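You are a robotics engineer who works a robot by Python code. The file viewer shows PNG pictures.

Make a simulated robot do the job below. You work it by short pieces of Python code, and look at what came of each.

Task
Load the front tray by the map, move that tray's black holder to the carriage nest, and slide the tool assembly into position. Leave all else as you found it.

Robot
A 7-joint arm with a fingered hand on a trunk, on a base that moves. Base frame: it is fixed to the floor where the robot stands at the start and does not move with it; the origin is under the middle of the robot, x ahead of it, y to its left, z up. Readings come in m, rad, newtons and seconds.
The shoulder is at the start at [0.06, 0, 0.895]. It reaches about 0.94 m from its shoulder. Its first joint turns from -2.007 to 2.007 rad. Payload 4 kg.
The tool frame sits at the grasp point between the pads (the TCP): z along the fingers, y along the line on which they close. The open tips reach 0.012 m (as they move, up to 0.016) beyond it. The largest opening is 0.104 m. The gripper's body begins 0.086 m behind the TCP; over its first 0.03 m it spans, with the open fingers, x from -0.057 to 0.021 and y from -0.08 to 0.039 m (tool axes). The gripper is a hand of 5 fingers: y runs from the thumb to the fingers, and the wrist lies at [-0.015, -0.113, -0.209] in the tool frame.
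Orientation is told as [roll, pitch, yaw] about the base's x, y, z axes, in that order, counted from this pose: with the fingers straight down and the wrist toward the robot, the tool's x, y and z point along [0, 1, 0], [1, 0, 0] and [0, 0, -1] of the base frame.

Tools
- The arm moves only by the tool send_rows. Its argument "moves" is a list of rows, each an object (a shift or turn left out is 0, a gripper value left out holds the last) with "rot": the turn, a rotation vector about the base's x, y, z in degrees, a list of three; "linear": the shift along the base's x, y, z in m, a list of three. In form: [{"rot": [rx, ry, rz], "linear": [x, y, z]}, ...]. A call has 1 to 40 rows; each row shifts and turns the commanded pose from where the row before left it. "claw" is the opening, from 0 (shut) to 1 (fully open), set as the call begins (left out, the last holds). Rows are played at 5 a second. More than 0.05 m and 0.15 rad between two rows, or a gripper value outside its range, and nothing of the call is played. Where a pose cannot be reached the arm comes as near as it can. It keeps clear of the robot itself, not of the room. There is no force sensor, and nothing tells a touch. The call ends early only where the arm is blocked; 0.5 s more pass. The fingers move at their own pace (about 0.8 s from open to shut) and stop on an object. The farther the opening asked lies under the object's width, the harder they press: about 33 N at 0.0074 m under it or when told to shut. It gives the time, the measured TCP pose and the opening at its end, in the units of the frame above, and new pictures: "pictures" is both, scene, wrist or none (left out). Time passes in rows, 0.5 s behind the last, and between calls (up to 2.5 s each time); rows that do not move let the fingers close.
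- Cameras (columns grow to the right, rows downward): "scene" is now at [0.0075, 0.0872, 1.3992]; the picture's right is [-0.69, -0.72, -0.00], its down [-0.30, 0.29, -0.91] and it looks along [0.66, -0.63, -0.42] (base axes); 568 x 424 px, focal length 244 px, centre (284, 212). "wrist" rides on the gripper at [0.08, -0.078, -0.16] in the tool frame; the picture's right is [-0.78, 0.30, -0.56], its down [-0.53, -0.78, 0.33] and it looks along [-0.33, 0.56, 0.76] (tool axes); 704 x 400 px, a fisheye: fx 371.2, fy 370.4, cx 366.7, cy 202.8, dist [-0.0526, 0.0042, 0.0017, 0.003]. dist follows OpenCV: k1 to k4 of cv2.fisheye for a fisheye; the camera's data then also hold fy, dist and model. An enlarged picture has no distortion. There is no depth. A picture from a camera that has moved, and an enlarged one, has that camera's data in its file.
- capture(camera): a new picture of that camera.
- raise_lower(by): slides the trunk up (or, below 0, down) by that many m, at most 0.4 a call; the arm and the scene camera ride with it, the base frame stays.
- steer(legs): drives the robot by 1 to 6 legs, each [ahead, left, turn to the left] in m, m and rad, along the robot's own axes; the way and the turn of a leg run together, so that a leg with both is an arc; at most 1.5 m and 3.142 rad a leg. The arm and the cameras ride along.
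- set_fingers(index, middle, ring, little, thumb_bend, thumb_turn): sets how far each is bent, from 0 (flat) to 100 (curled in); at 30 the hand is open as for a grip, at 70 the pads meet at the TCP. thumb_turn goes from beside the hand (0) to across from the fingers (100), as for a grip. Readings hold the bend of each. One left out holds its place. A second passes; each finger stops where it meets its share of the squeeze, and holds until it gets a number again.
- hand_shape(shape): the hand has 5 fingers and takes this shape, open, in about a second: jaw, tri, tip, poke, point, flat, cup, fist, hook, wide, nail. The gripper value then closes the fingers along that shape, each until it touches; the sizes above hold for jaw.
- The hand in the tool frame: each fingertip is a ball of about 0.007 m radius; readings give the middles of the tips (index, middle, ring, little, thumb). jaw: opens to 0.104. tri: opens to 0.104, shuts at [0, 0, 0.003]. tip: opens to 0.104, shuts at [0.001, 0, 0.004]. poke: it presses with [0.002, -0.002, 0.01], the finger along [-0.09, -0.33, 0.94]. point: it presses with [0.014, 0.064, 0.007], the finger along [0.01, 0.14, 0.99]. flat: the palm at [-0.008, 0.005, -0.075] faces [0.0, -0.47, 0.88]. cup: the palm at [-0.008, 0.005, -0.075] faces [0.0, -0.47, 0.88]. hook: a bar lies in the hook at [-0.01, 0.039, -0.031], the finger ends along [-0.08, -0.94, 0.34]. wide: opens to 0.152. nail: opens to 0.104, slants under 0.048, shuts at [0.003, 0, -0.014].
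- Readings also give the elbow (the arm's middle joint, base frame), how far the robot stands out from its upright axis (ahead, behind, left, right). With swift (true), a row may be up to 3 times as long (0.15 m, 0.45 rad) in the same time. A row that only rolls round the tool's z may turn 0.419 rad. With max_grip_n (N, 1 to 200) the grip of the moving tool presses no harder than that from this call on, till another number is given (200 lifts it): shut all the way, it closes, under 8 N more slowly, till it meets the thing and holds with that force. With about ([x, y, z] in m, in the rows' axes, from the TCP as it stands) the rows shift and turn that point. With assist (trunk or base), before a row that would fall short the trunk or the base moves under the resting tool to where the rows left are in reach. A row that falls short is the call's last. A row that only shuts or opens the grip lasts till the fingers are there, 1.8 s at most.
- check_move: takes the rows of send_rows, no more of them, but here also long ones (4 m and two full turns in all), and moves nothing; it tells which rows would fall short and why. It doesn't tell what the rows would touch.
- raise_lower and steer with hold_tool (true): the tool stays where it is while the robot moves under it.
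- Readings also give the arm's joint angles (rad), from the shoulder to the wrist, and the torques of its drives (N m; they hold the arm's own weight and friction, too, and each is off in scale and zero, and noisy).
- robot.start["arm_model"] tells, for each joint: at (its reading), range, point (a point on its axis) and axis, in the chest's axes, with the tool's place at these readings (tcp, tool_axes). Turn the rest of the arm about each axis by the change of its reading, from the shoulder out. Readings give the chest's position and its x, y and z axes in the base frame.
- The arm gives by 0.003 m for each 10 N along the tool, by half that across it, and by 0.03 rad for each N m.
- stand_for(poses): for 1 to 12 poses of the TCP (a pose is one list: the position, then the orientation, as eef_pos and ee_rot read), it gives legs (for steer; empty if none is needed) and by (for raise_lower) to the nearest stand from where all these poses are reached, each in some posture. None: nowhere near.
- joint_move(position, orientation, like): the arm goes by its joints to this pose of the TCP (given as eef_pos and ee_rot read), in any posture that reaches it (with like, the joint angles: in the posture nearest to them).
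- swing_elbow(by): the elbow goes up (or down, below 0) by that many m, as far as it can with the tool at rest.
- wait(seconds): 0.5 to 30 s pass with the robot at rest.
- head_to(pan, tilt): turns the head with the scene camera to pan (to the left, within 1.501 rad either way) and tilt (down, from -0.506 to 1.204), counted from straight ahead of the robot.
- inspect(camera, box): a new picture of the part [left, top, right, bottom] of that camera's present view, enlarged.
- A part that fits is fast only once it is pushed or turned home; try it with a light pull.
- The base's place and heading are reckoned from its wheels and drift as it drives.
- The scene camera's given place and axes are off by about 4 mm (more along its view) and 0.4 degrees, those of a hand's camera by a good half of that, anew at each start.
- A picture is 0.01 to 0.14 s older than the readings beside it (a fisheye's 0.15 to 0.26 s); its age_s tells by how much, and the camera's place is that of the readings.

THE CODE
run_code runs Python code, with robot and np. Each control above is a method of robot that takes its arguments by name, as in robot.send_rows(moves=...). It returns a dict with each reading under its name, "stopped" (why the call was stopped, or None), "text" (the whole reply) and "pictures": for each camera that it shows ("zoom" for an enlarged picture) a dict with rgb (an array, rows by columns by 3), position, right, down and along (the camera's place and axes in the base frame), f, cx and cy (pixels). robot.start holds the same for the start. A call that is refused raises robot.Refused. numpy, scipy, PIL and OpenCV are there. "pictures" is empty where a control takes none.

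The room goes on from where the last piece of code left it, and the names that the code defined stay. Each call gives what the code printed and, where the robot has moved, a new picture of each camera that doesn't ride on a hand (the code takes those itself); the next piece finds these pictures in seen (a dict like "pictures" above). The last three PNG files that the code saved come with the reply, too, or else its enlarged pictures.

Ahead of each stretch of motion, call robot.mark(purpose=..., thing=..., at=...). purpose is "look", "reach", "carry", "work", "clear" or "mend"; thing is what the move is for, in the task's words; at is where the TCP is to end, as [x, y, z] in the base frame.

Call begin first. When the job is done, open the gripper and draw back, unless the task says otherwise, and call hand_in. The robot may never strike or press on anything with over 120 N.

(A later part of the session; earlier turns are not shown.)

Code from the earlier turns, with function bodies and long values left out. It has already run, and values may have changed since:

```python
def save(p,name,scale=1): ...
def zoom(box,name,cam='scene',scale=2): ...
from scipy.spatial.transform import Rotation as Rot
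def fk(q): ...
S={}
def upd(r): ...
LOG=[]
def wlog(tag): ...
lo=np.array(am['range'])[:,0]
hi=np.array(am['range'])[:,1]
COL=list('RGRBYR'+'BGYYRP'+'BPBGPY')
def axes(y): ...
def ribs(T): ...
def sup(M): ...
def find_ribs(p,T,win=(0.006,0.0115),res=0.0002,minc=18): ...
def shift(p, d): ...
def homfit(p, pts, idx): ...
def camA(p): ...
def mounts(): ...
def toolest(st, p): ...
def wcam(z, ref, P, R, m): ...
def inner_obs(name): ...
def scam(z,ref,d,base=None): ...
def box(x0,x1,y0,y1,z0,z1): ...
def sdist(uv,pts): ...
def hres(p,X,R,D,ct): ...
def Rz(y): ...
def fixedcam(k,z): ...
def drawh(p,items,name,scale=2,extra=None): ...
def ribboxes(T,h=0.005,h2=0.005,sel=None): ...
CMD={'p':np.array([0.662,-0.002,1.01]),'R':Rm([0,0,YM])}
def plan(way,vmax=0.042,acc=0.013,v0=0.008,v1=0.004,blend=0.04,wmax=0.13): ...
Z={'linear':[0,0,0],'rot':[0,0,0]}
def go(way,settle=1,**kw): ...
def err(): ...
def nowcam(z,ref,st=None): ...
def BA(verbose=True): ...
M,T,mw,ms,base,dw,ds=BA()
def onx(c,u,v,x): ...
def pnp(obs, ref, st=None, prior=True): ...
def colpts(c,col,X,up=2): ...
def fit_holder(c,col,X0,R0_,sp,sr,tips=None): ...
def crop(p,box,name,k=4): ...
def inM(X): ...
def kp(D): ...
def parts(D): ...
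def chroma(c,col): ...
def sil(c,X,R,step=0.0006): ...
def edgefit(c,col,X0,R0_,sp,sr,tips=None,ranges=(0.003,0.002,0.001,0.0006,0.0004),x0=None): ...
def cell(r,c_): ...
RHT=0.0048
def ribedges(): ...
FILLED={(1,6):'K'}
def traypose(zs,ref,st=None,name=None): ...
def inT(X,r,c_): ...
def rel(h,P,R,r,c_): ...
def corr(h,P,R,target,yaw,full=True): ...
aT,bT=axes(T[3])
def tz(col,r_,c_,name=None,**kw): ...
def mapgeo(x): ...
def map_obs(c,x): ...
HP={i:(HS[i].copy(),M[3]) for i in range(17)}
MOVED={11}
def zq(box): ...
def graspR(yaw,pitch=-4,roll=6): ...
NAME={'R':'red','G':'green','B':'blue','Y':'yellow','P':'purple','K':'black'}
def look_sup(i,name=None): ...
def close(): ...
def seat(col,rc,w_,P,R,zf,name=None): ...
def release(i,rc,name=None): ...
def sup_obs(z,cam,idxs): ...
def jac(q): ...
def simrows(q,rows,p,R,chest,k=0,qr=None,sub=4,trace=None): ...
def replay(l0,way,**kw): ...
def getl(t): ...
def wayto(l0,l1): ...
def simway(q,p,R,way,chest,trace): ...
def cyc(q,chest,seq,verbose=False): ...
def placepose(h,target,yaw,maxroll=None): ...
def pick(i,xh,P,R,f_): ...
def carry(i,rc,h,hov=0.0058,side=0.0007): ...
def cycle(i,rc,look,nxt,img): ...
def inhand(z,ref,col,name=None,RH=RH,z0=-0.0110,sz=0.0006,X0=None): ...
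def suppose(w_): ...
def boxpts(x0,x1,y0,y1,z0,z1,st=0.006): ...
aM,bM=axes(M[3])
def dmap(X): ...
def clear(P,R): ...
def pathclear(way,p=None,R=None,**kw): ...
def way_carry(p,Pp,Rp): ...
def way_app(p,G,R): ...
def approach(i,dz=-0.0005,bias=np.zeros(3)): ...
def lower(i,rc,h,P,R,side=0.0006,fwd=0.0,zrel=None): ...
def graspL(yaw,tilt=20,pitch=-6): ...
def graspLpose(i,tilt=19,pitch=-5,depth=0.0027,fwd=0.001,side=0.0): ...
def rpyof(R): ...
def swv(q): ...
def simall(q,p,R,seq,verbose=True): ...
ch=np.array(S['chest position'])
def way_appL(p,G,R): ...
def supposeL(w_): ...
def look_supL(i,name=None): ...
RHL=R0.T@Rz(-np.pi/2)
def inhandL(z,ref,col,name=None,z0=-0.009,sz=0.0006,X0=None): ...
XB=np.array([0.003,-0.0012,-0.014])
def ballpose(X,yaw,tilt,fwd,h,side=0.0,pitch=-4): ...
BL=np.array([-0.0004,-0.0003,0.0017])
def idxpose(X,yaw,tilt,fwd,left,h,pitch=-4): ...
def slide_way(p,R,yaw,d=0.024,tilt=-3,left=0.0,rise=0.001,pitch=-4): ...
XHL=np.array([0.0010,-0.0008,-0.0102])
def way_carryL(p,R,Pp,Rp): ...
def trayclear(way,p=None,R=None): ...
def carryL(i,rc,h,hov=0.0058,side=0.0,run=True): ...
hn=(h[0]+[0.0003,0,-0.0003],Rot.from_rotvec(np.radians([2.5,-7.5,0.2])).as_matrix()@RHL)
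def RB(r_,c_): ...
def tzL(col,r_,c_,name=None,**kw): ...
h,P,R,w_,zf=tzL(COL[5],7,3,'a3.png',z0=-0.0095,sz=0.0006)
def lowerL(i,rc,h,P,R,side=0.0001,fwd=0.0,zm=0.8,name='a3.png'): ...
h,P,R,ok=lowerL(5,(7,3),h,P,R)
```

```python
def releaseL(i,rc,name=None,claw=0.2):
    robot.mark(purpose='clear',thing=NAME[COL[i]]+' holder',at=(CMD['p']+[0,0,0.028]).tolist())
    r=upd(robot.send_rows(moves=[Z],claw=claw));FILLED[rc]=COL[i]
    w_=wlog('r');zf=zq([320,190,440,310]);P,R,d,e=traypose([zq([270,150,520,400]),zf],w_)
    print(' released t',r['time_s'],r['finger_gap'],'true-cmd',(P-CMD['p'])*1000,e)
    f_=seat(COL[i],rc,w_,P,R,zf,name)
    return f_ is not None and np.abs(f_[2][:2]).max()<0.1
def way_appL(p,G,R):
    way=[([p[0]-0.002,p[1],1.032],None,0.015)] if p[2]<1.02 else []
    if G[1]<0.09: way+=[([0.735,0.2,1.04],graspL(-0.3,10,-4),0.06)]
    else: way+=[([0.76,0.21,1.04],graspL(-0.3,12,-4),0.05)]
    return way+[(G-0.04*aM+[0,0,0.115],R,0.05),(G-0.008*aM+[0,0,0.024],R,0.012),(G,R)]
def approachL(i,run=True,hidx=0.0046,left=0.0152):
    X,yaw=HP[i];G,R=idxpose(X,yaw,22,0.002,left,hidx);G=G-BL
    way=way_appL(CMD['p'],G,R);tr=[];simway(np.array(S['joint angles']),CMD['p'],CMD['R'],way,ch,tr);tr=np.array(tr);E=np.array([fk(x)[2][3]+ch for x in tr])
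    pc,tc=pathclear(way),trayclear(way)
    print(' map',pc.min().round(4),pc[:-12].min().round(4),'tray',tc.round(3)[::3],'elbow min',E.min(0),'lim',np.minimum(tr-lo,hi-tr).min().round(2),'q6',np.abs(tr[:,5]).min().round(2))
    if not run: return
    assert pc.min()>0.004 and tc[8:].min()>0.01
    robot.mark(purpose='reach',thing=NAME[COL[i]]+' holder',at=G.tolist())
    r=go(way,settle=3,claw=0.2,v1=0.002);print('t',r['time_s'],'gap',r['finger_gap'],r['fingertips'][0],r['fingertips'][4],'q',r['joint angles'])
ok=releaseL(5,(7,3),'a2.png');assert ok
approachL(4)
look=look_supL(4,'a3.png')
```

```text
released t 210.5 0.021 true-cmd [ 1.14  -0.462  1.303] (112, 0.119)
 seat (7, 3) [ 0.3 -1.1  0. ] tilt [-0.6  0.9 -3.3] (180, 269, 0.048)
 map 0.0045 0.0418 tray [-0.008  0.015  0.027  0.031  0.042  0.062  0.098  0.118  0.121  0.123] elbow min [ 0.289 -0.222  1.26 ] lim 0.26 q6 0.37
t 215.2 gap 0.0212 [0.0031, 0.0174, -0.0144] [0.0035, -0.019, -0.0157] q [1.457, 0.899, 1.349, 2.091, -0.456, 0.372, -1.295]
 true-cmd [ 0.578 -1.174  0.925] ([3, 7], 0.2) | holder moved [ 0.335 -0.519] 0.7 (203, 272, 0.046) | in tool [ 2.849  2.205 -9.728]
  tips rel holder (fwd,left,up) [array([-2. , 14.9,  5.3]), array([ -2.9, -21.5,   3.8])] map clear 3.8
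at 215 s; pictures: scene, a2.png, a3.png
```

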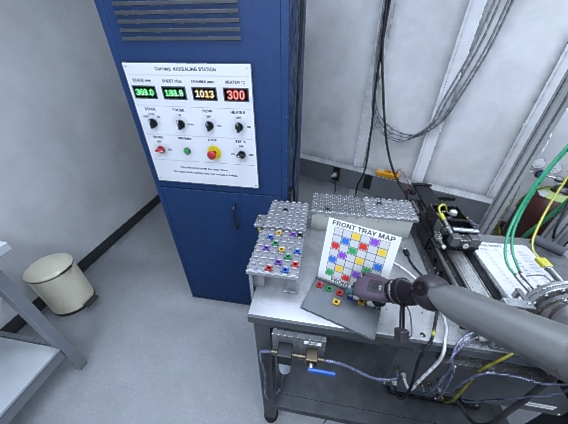

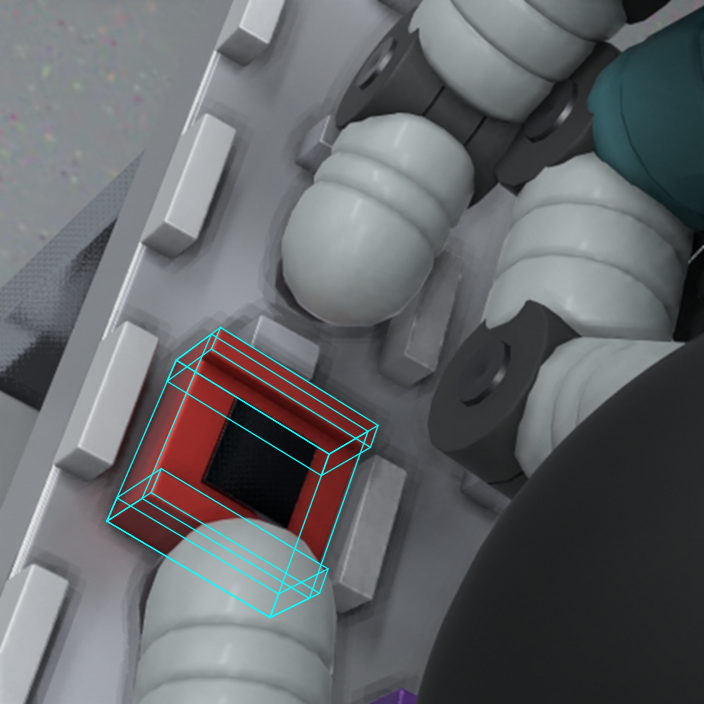

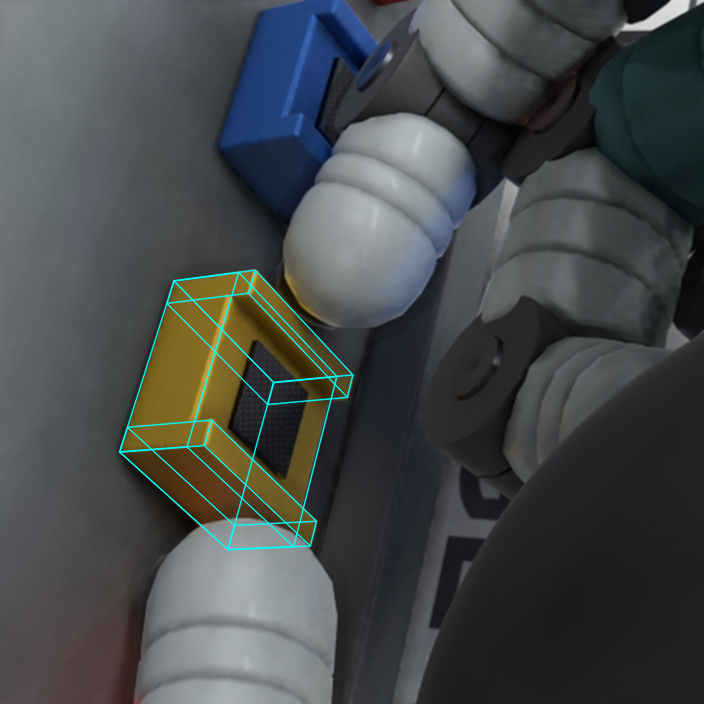

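```python
def closeL(n=2):
    r=upd(robot.send_rows(moves=[Z],claw=0.0,max_grip_n=n)); print(' closed t',r['time_s'],r['finger_gap'],r['fingertips'][0],r['fingertips'][4],r['bend'])
def slideL(i,rc,d=0.027,tilt=-4,left=0.0,rise=-0.0005,name='a3.png'):
    yaw=HP[i][1];robot.mark(purpose='carry',thing=NAME[COL[i]]+' holder',at=cell(*rc).tolist())
    P2,R2=slide_way(CMD['p'],CMD['R'],yaw,d=d,tilt=tilt,left=left,rise=rise)
    way=[(P2,R2)];pc=pathclear(way);assert pc.min()>0.0035,pc
    r=go(way,settle=1,v0=0.015,v1=0.012,acc=0.012);MOVED.add(i);print(r['finger_gap'],r['fingertips'][0],r['fingertips'][4],err())
    w_=wlog('c');P,R,e=supposeL(w_);zf=zq([320,190,440,310]);xh=((P+R@XB)*[1,1,0]+[0,0,M[2]]-P)@R
    h=inhandL(zf,w_,COL[i],name,z0=xh[2],sz=0.0005)
    print(' slid',xh*1000,h[0]*1000,np.degrees(h[2]).round(1),h[3],'true-cmd',(P-CMD['p'])*1000,e,'clear',round(clear(P,R),4))
    return h
closeL(2)
assert 0.011<S['finger_gap']<0.018
h=slideL(4,(6,2))
```

```text
closed t 216.4 0.0145 [0.0028, 0.0124, -0.0137] [0.0029, -0.0165, -0.0142] [73.0, 95.0, 97.0, 98.0, 50.0, 100.0]
0.0145 [0.0028, 0.0124, -0.0137] [0.0026, -0.0161, -0.0159] (array([-0.001, -0.001,  0.001]), array([-0.001, -0.002, -0.   ]))
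 slid [ 2.775 -1.571 -8.86 ] [ 2.101 -0.698 -9.313] [ 3.5 -1.3  0.1] (155, 270, 0.053) true-cmd [ 1.424 -2.081  2.976] ([2, 6], 0.24) clear 0.0073
at 218 s; pictures: scene, a3.png
```

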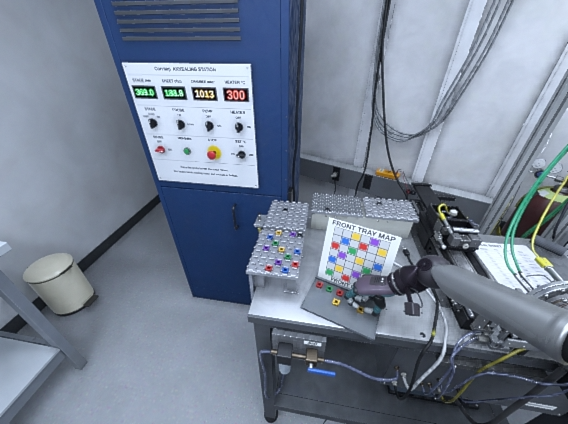

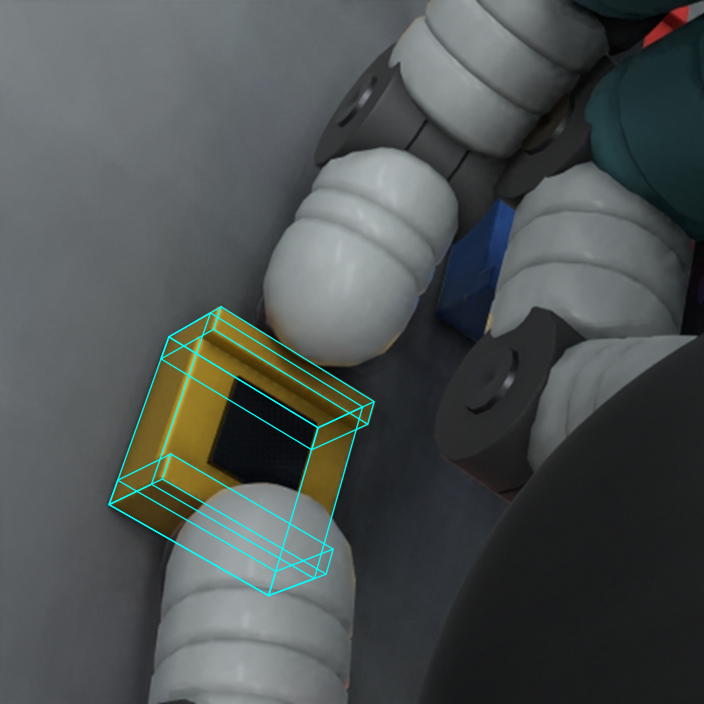

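```python
def liftL(i,h,name='a4.png'):
    p=CMD['p'].copy();rows,end,_=plan([(p-0.004*aM+[0,0,0.016],None)],v0=0.004,v1=0.004,acc=0.004)
    r=upd(robot.send_rows(moves=[Z]+rows,claw=0.0,max_grip_n=5));CMD['p'],CMD['R']=end
    w_=wlog('c');zf=zq([320,190,440,310]);h=inhandL(zf,w_,COL[i],name,z0=h[0][2],sz=0.0006)
    print(' lifted t',r['time_s'],r['finger_gap'],r['fingertips'][0],r['fingertips'][4],h[0]*1000,np.degrees(h[2]).round(1),h[3])
    return h
h=liftL(4,h)
```

```text
lifted t 219.5 0.0129 [0.0028, 0.0124, -0.0137] [0.0032, -0.0149, -0.0148] [ 2.334 -1.167 -9.348] [  2.1 -10.1   0.8] (146, 270, 0.04)
at 220 s; pictures: scene, a4.png
```

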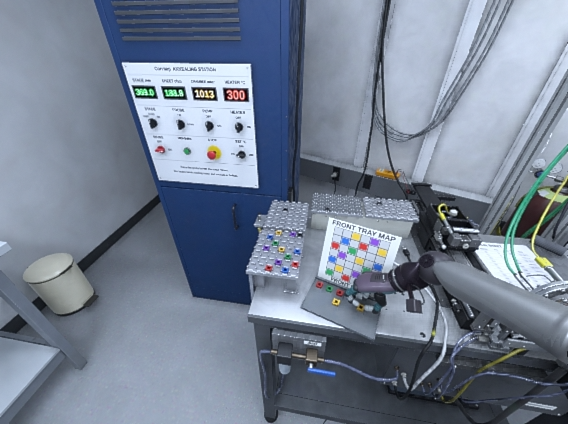

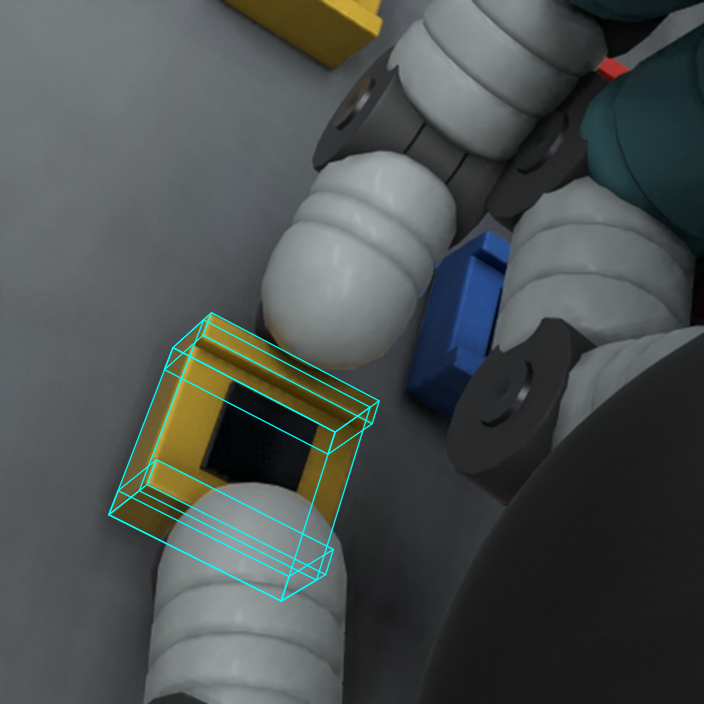

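```python
TBL=np.array([0.0012,-0.0004,0.0012])
def carryL(i,rc,h,hov=0.0058,side=0.0,run=True,**kw):
    Pp,Rp=placepose(h,cell(*rc)+[0,0,hov]+side*bT,T[3]);Pp=Pp-TBL
    way=way_carryL(CMD['p'],CMD['R'],Pp,Rp);tr=[];simway(np.array(S['joint angles']),CMD['p'],CMD['R'],way,ch,tr);tr=np.array(tr);E=np.array([fk(x)[2][3]+ch for x in tr])
    pc,tc=pathclear(way),trayclear(way)
    print(' map',pc.min().round(4),'tray',tc.round(3)[::3],'elbow min',E.min(0),'lim',np.minimum(tr-lo,hi-tr).min().round(2),'q6',np.abs(tr[:,5]).min().round(2))
    if not run: return
    assert pc.min()>0.006 and tc[:-12].min()>0.012
    robot.mark(purpose='carry',thing=NAME[COL[i]]+' holder',at=(Pp-[0,0,0.005]).tolist())
    r=go(way,settle=3,v0=0.005,v1=0.003,acc=0.008,**kw);print('t',r['time_s'],'gap',r['finger_gap'],'q',r['joint angles'])
    HP.pop(i,None);assert r['finger_gap']>0.008
def lowerL(i,rc,h,P,R,side=0.0001,fwd=0.0,zm=0.8,name='a3.png'):
    Pe=0.35*P+0.65*(CMD['p']+TBL)
    (a_,b_,z_),E=rel(h,Pe,R,*rc)
    dP=(fwd-a_/1000)*aT+(side-b_/1000)*bT;dP[2]=(zm-z_)/1000-0.0002
    r=go([(CMD['p']+dP,None)],settle=3,v0=0.003,v1=0.002,acc=0.002)
    h,P,R,_,_=tzL(COL[i],*rc,name,z0=h[0][2],sz=0.0004)
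    (a_,b_,z_),E=rel(h,P,R,*rc)
    return h,P,R,(abs(a_)<2.6 and abs(b_)<1.5 and z_<2.0 and abs(E[0])<6 and abs(E[1])<10)
carryL(4,(6,2),h)
h,P,R,_,_=tzL(COL[4],6,2,z0=h[0][2],sz=0.0005)
h,P,R,ok=lowerL(4,(6,2),h,P,R);print(ok)
zs=zoom([248,240,288,280],'a4.png',scale=1)
```

```text
map 0.0164 tray [ 0.118  0.115  0.087  0.054  0.04   0.029  0.028  0.022  0.003 -0.007] elbow min [ 0.334 -0.226  1.245] lim 0.44 q6 0.78
t 224.1 gap 0.0128 q [0.398, 0.946, 1.185, 1.286, -0.22, 1.089, -0.89]
 hand [ 1.741 -1.204 -9.332] [  2.3 -14.1  -1.2] (148, 270, 0.035) | true-cmd [0.485 0.178 0.36 ] true-read [ 0.697  1.071 -1.034] (218, 0.083) | rel [0.11 0.48 4.85] [-0.2 -3.9  1.7]
 hand [ 1.728 -1.188 -9.306] [  2.3 -14.3  -1.2] (148, 270, 0.036) | true-cmd [ 0.456 -0.497  0.678] true-read [-0.145  0.609  0.583] (210, 0.08) | rel [-0.42 -0.23  0.35] [-0.1 -4.2  1.7]
True
at 225 s; pictures: scene, a3.png, a4.png
```

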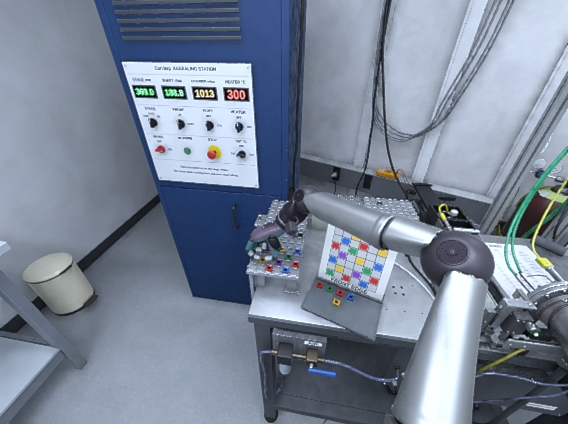

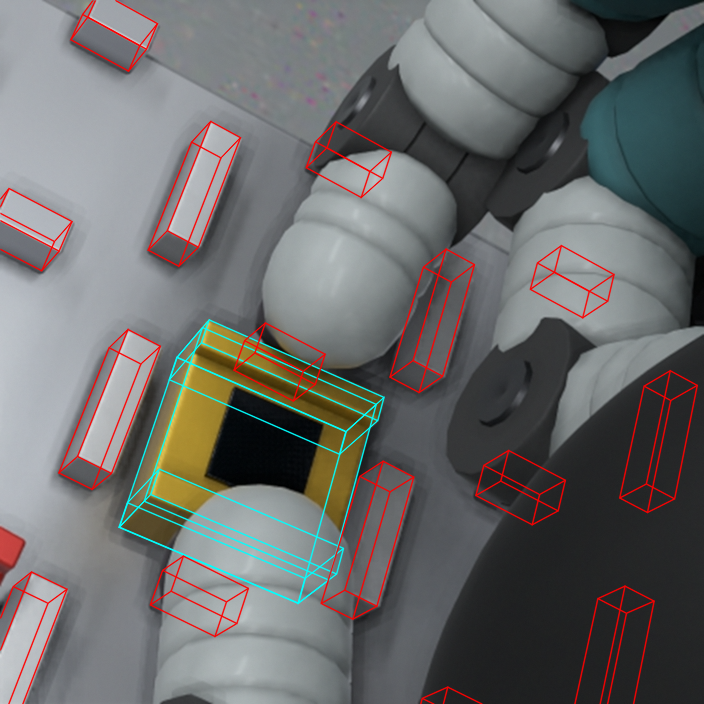

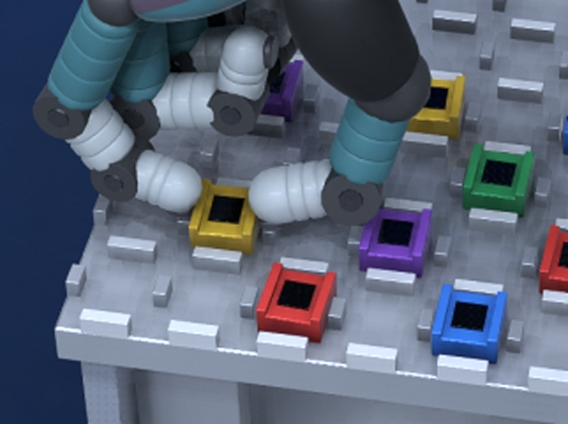

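```python
ok=releaseL(4,(6,2),'a2.png');assert ok
for pit in (-3,0,3):
    print('(2,6) pitch',pit,[round(float(clear(*ballpose(cell(2,6)+[0,0,0.005],T[3],t,0,0.004,pitch=pit)))*1000,1) for t in (0,-5,-10,-15,-20)])
BL=np.array([0.0002,-0.0006,0.0014])
approachL(3)
look=look_supL(3,'a3.png')
```

```text
released t 226.4 0.0202 true-cmd [ 0.353 -0.307  1.125] (211, 0.085)
 seat (6, 2) [ 0.5  0.1 -0. ] tilt [-0.6  1.   2.4] (173, 270, 0.038)
(2,6) pitch -3 [-3.6, 4.9, 14.0, 23.3, 25.4]
(2,6) pitch 0 [1.0, 8.7, 17.1, 24.5, 25.1]
(2,6) pitch 3 [6.3, 13.1, 20.7, 24.3, 24.9]
 map 0.0052 0.0451 tray [-0.008  0.016  0.027  0.031  0.037  0.057  0.08   0.088  0.091  0.092] elbow min [ 0.313 -0.204  1.248] lim 0.35 q6 0.3
t 230.8 gap 0.0202 [0.0038, 0.0169, -0.0128] [0.0031, -0.0176, -0.0144] q [1.347, 0.846, 1.311, 2.089, -0.435, 0.311, -1.232]
 true-cmd [-1.44  -0.741  2.17 ] ([4, 3], 0.3) | holder moved [ 0.255 -0.177] 0.5 (189, 272, 0.063) | in tool [ 1.192  2.805 -7.329]
  tips rel holder (fwd,left,up) [array([-4.4, 13.8,  5. ]), array([ -4.5, -20.7,   4.5])] map clear 6.7
at 231 s; pictures: scene, a2.png, a3.png
```

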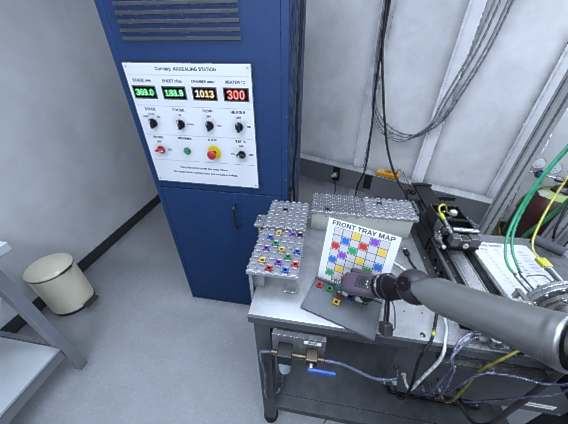

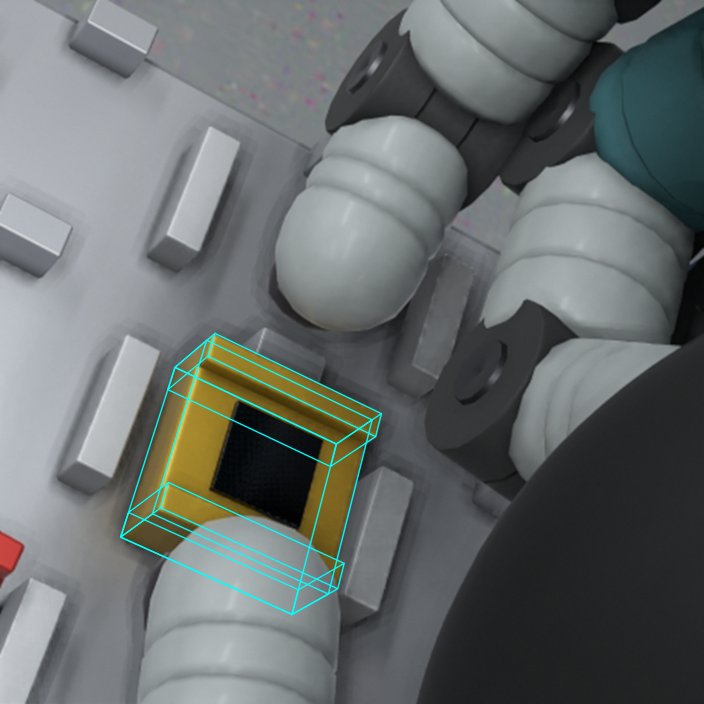

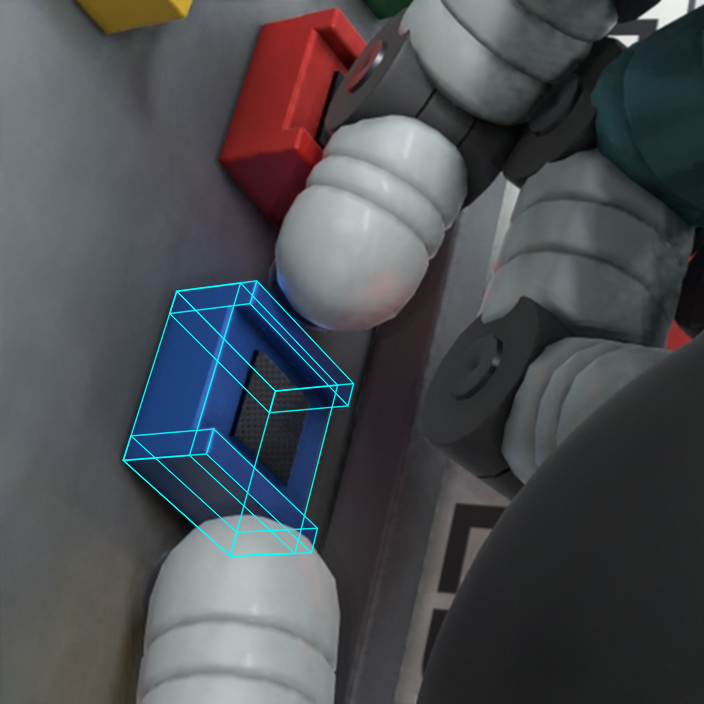

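```python
print(err())
XHS=np.array([0.0024,0.0024,-0.0094])
def fixL(look,gain=0.7):
    P,R,f_,xh=look;dP=R@(xh-XHS)
    if abs(dP[2])>0.0008 or np.linalg.norm(dP[:2])>0.002:
        go([(CMD['p']+dP*gain,None)],settle=2);print(' corrected',dP*1000);return True
if fixL(look): look=look_supL(3,'a2.png');print(err())
xh=look[3];assert -0.0108<xh[2]<-0.008
closeL(2)
assert 0.011<S['finger_gap']<0.018
h=slideL(3,(5,1),left=-0.012)
```

```text
(array([-0.001,  0.001,  0.001]), array([0.   , 0.004, 0.001]))
 corrected [ 1.927 -0.354 -1.44 ]
 true-cmd [-0.903  0.029  2.093] ([4, 3], 0.28) | holder moved [ 0.259 -0.155] 0.5 (187, 272, 0.061) | in tool [ 2.137  1.625 -8.967]
  tips rel holder (fwd,left,up) [array([-2.9, 15.1,  4. ]), array([ -3. , -19.5,   3.4])] map clear 5.0
(array([-0.001,  0.001,  0.002]), array([0.   , 0.004, 0.001]))
 closed t 232.7 0.0133 [0.0028, 0.0133, -0.0135] [0.0019, -0.0145, -0.0146] [73.0, 95.0, 97.0, 98.0, 50.0, 100.0]
0.0134 [0.0031, 0.0142, -0.0138] [0.0019, -0.0145, -0.0146] (array([ 0.001, -0.   ,  0.002]), array([0.003, 0.002, 0.002]))
 slid [ 2.751 -1.496 -9.552] [ 0.763 -0.544 -9.953] [ 2.9 -2.3 -1.1] (151, 270, 0.045) true-cmd [ 0.875 -0.299  2.95 ] ([1, 5], 0.17) clear 0.006
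at 235 s; pictures: scene, a2.png, a3.png
```

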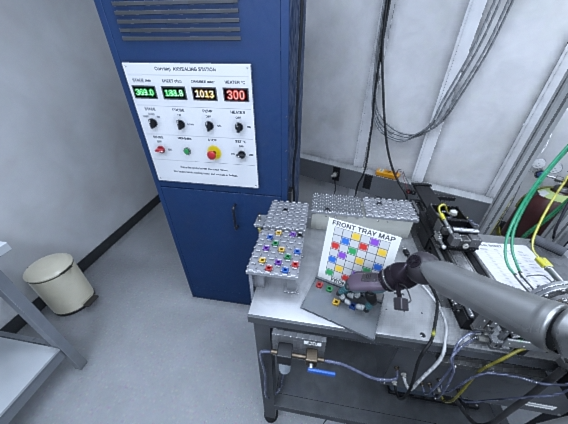

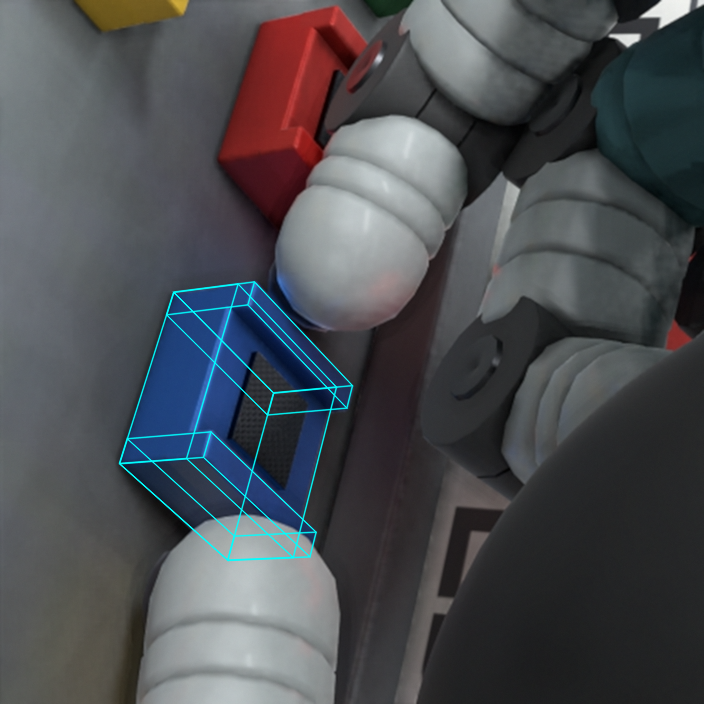

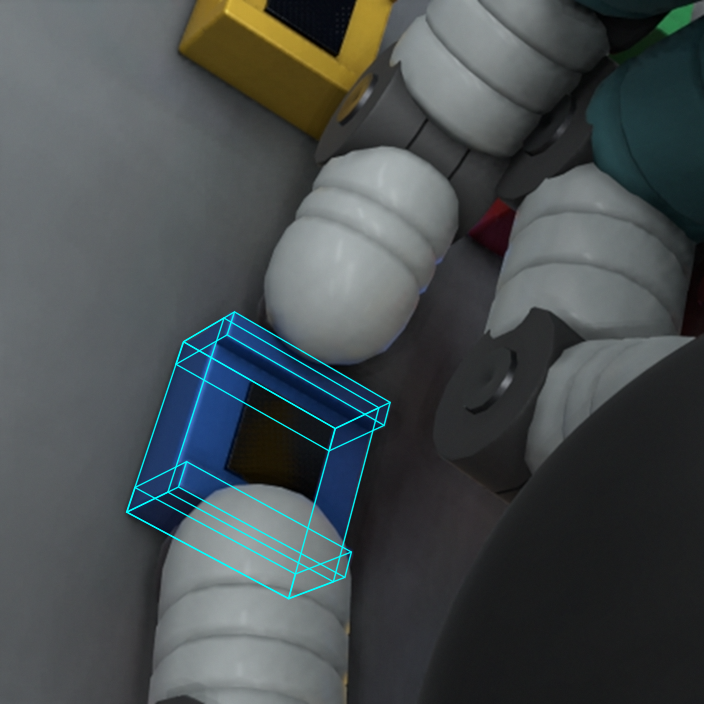

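```python
TBL=np.array([0.0007,-0.0004,0.0010])
def finishL(i,rc,h):
    h=liftL(i,h,'a1.png');assert S['finger_gap']>0.0105 and h[3][0]>110 and abs(h[0][0]-0.0015)<0.003
    hn=(h[0],Rot.from_rotvec(np.radians([2.4,-11.5,0])).as_matrix()@RHL)
    carryL(i,rc,hn)
    h,P,R,_,_=tzL(COL[i],*rc,z0=h[0][2],sz=0.0005)
    return lowerL(i,rc,h,P,R)
h,P,R,ok=finishL(3,(5,1),h);print(ok)
```

```text
lifted t 235.9 0.0117 [0.003, 0.013, -0.0127] [0.0027, -0.0142, -0.0152] [ 1.388 -1.345 -9.622] [  4.3 -13.8   0.5] (140, 269, 0.026)
 map 0.0154 tray [ 0.097  0.094  0.067  0.045  0.029  0.03   0.027  0.022  0.003 -0.007] elbow min [ 0.349 -0.219  1.227] lim 0.5 q6 0.75
t 240.5 gap 0.0117 q [0.274, 1.011, 1.138, 1.103, -0.229, 1.157, -0.876]
 hand [ 0.753 -1.697 -9.379] [  1.3 -16.4  -3.6] (153, 270, 0.023) | true-cmd [1.606 1.156 0.422] true-read [ 0.736  1.099 -0.052] (139, 0.058) | rel [1.68 1.44 4.86] [ 1.4 -4.9  3.3]
 hand [ 0.879 -1.262 -9.246] [  3.3 -16.8  -0.3] (145, 270, 0.022) | true-cmd [0.128 0.201 0.92 ] true-read [ 0.114 -0.277  1.106] (137, 0.055) | rel [-1.01  0.3   0.63] [-1.  -5.3  0.3]
True
at 242 s; pictures: scene, a1.png, a3.png
```

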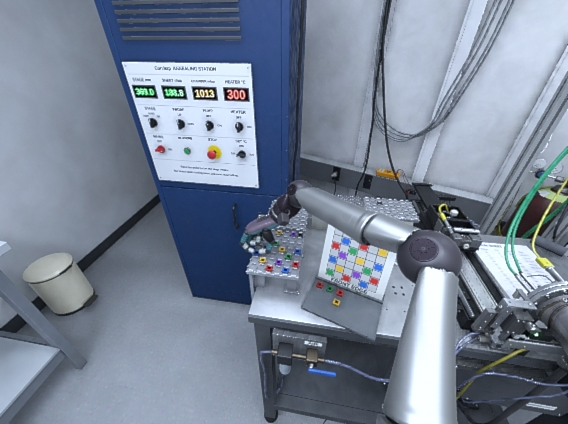

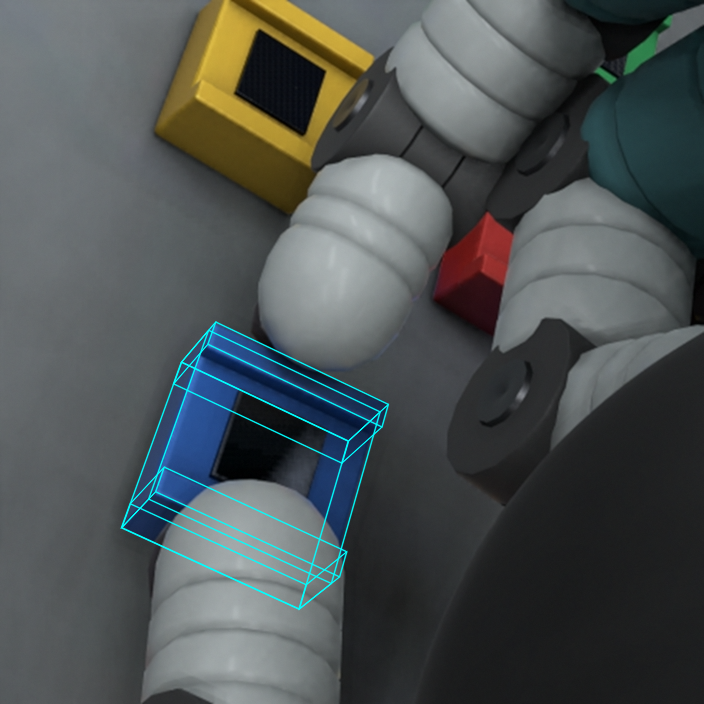

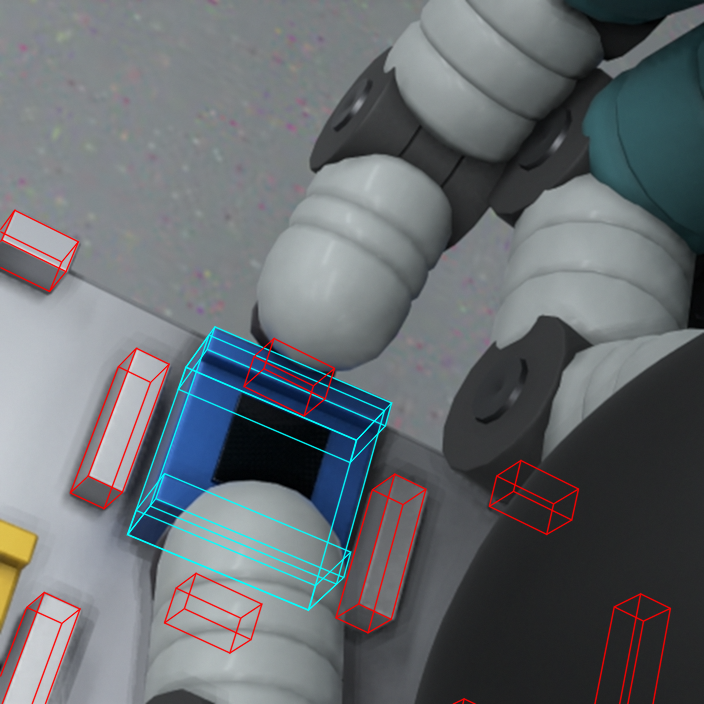

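```python
ok=releaseL(3,(5,1),'a2.png',claw=0.235);assert ok
X,yaw=HP[8];R8=graspL(yaw,-5,-4);G=X-R8@XHL-np.array([-0.0003,-0.0003,0.0017]);p=CMD['p']
way=[([p[0]-0.002,p[1],1.032],None,0.015),([0.735,0.2,1.04],graspL(-0.3,0,-4),0.06),(G-0.02*aM+[0,0,0.115],graspL(yaw,-1,-4),0.05),(G-0.003*aM+[0,0,0.024],R8,0.012),(G,R8)]
pc,tc=pathclear(way),trayclear(way);print(pc.round(3)[::4],tc.round(3)[::3]);assert pc.min()>0.006 and tc[8:].min()>0.012
robot.mark(purpose='reach',thing='yellow holder',at=G.tolist())
r=go(way,settle=3,claw=0.235,v1=0.002);print('t',r['time_s'],'gap',r['finger_gap'],r['fingertips'][0],r['fingertips'][4],'q',r['joint angles'],err())
look=look_supL(8,'a3.png')
```

```text
released t 242.9 0.0242 true-cmd [0.369 0.073 0.989] (139, 0.054)
 seat (5, 1) [-0.5  0.6 -0. ] tilt [-0.9  0.6  1.8] (195, 270, 0.029)
[0.072 0.084 0.082 0.081 0.086 0.088 0.074 0.051 0.029 0.018 0.014] [-0.008  0.015  0.026  0.029  0.028  0.04   0.043  0.049  0.05   0.051]
t 247.2 gap 0.024 [0.0024, 0.0189, -0.013] [0.0025, -0.02, -0.0148] q [1.155, 0.915, 1.246, 1.888, -0.222, 0.712, -1.11] (array([-0.001, -0.   ,  0.002]), array([-0.002, -0.   ,  0.002]))
 true-cmd [-0.861 -0.121  1.695] ([1, 2], 0.21) | holder moved [0.092 0.   ] 0.2 (205, 269, 0.064) | in tool [  0.335  -0.672 -10.257]
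  tips rel holder (fwd,left,up) [array([-1.8, 19.3,  4.3]), array([ -1.8, -19.6,   3.3])] map clear 14.9
at 247 s; pictures: scene, a2.png, a3.png
```

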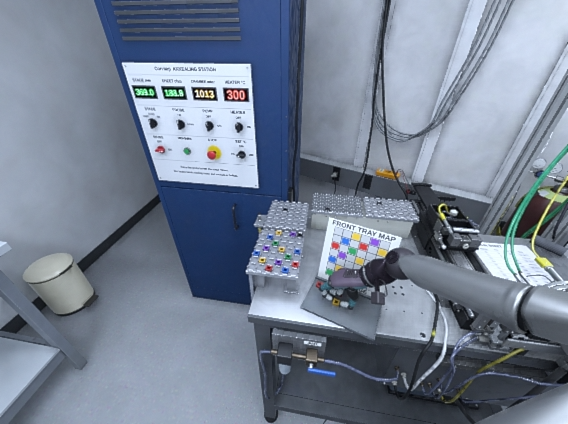

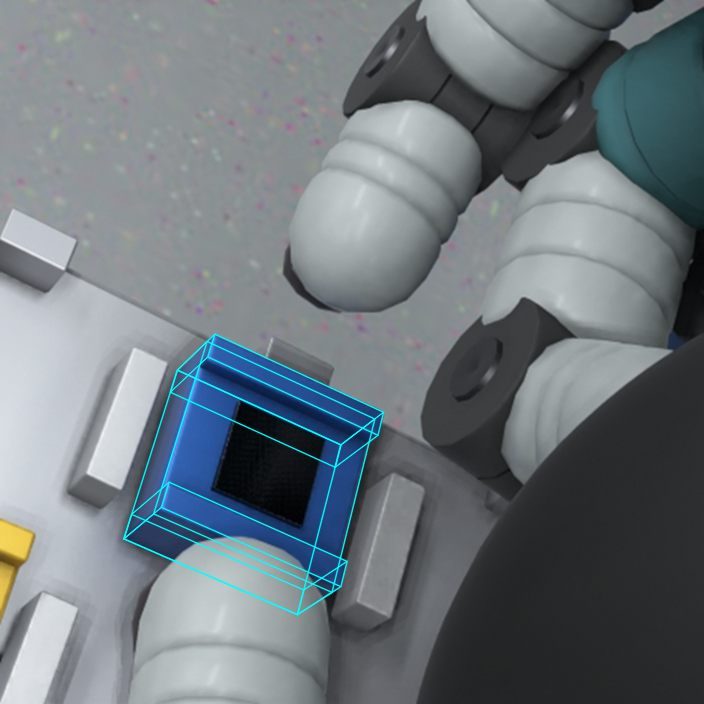

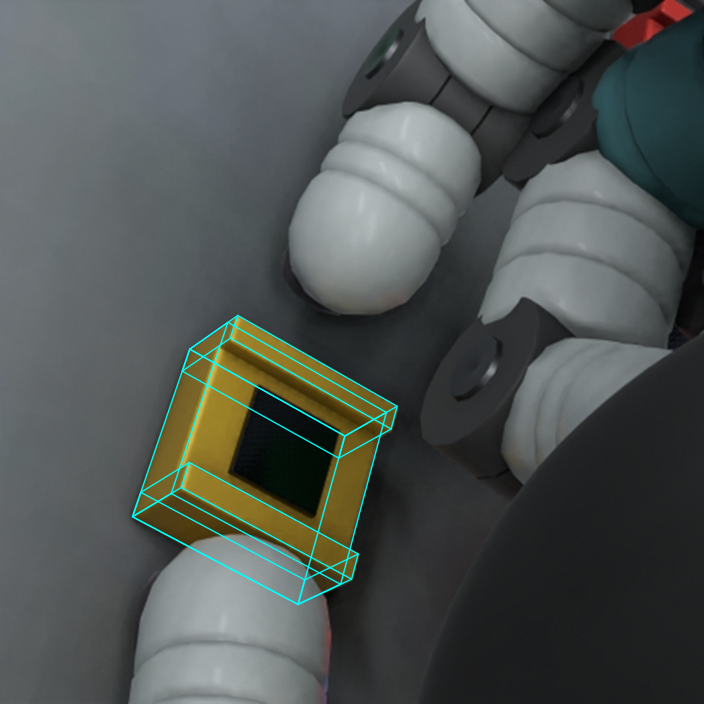

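```python
def armmap(tr):
    d=[]
    for x in tr:
        pts=fk(x)[2]+ch;t=np.linspace(0,1,25)[:,None];d.append(dmap(pts[3]*(1-t)+pts[5]*t).min()-0.055)
    return min(d)
def way_carryL(p,R,Pp,Rp):
    way=[(p-0.008*aM+[0,0,0.02],None,0.012)] if p[2]<0.915 else []
    way+=[(p-0.022*aM+[0,0,0.055 if p[1]>0.03 else 0.04],graspL(-0.438,4,-4),0.04)]
    if p[1]>0.03: way+=[([min(p[0]-0.025,0.735),p[1]+0.015,1.03],graspL(-0.4,4,-4),0.03)]
    else: way+=[([0.705,0.11,1.03],graspL(-0.35,4,-4),0.06)]
    way+=[([0.745,0.235,1.04],graspL(-0.2,0,-4),0.05)]
    if Pp[0]>0.88: way+=[([0.88,0.25,1.035],Rp,0.05)]
    return way+[(Pp+[0,0,0.028],Rp,0.025),(Pp,Rp)]
closeL(5);robot.mark(purpose='carry',thing='yellow holder',at=cell(2,6).tolist())
p=CMD['p'].copy();r=go([(p-0.004*aM+[0,0,0.016],None)],settle=0,v0=0.004,v1=0.004,acc=0.004)
w_=wlog('c');zf=zq([320,190,440,310]);h=inhandL(zf,w_,COL[8],'a1.png',z0=-0.0098,sz=0.0006)
print(' lifted',r['finger_gap'],h[0]*1000,np.degrees(h[2]).round(1),h[3])
hn=(h[0],Rot.from_rotvec(np.radians([2.0,-12.5,0])).as_matrix()@RHL)
Pp,Rp=placepose(hn,cell(2,6)+[0,0,0.0058]-0.001*aT,T[3]);Pp=Pp-TBL
way=way_carryL(CMD['p'],CMD['R'],Pp,Rp);tr=[];simway(np.array(S['joint angles']),CMD['p'],CMD['R'],way,ch,tr);tr=np.array(tr)
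print(pathclear(way).round(3)[::3],trayclear(way).round(3)[::3],armmap(tr),tr[-1],fk(tr[-1])[2][[3,5]]+ch,clear(Pp-[0,0,0.005]-0.002*aT,Rp))
rows,_,_=plan(way);print(robot.check_move(moves=rows)['text'])
```

```text
closed t 248.6 0.0128 [0.0025, 0.0129, -0.0127] [0.0029, -0.0159, -0.0149] [73.0, 97.0, 98.0, 99.0, 50.0, 100.0]
 lifted 0.0126 [ 0.343 -1.581 -9.837] [ 2.2 -5.8  0.8] (148, 270, 0.042)
[0.024 0.033 0.051 0.071 0.086 0.092 0.094 0.089 0.075 0.049 0.04  0.036 0.026 0.02  0.018] [ 0.049  0.046  0.047  0.045  0.029  0.03   0.028  0.024  0.016 -0.003] 0.022970586975164083 [ 0.355  1.127  1.111  0.79  -0.242  1.461 -1.076] [[ 0.616 -0.059  1.194]
 [ 0.947  0.056  1.2  ]] 0.014001132048091128
every row is in reach
fingertips at the last pose, as now bent (base frame): [[0.903, 0.195, 1.018], [0.921, 0.175, 1.058], [0.939, 0.17, 1.061], [0.951, 0.168, 1.063], [0.9, 0.166, 1.019]]
at 250 s; pictures: scene, a1.png
```

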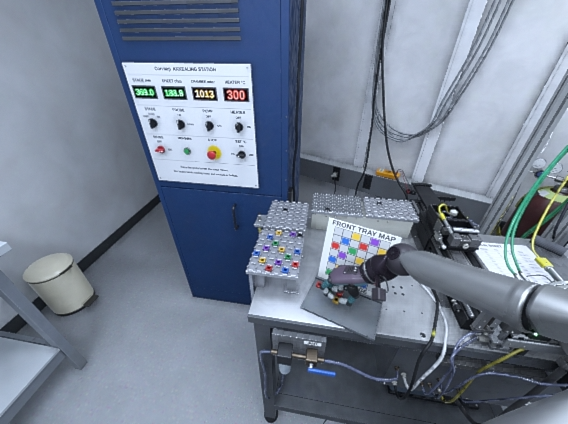

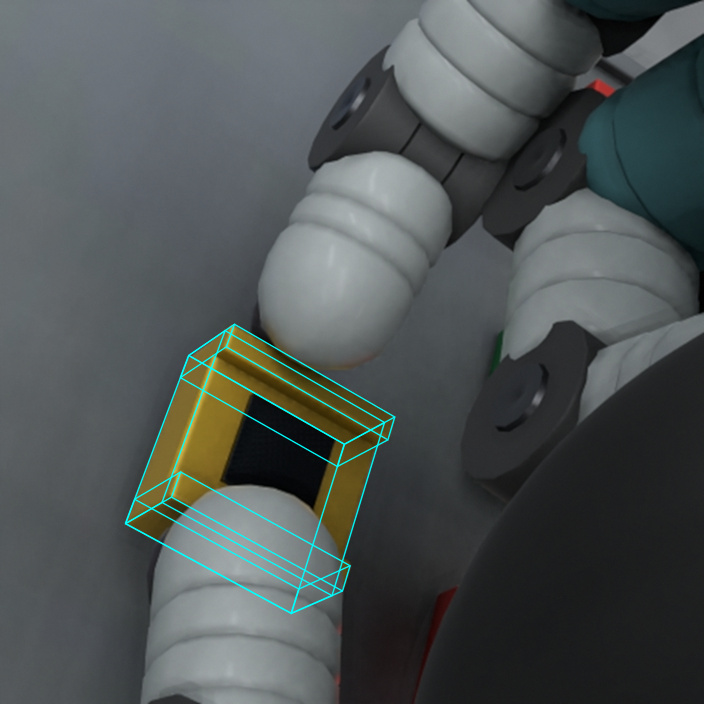

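```python
hn=(h[0],Rot.from_rotvec(np.radians([0.8,-13,0])).as_matrix()@RHL)
Pp,Rp=placepose(hn,cell(2,6)+[0,0,0.0058]-0.001*aT,T[3]);Pp=Pp-TBL
way=way_carryL(CMD['p'],CMD['R'],Pp,Rp);print(pathclear(way).min(),clear(Pp-[0,0,0.005]-0.002*aT,Rp))
r=go(way,settle=3,v0=0.005,v1=0.003,acc=0.008);print('t',r['time_s'],'gap',r['finger_gap'],'q',r['joint angles'],err());HP.pop(8)
h,P,R,_,_=tzL(COL[8],2,6,'a3.png',z0=h[0][2],sz=0.0005)
save(LOG[-1][2],'a1.png',2)
zs=zoom([270,190,370,270],'a4.png',scale=2)
```

```text
0.019461458684964832 0.016287038021988137
t 254.1 gap 0.0126 q [0.339, 1.122, 1.115, 0.775, -0.265, 1.484, -1.058] (array([-0.   ,  0.   ,  0.001]), array([-0.004, -0.   ,  0.004]))
 hand [ 0.063 -1.471 -9.931] [  2.1 -10.4   1.1] (149, 270, 0.041) | true-cmd [-0.113 -0.048  2.605] true-read [ 0.056 -0.443  1.633] (254, 0.076) | rel [-1.76  0.27  7.45] [-1.6  2.5 -0.9]
at 254 s; pictures: scene, a3.png, a1.png, a4.png
```

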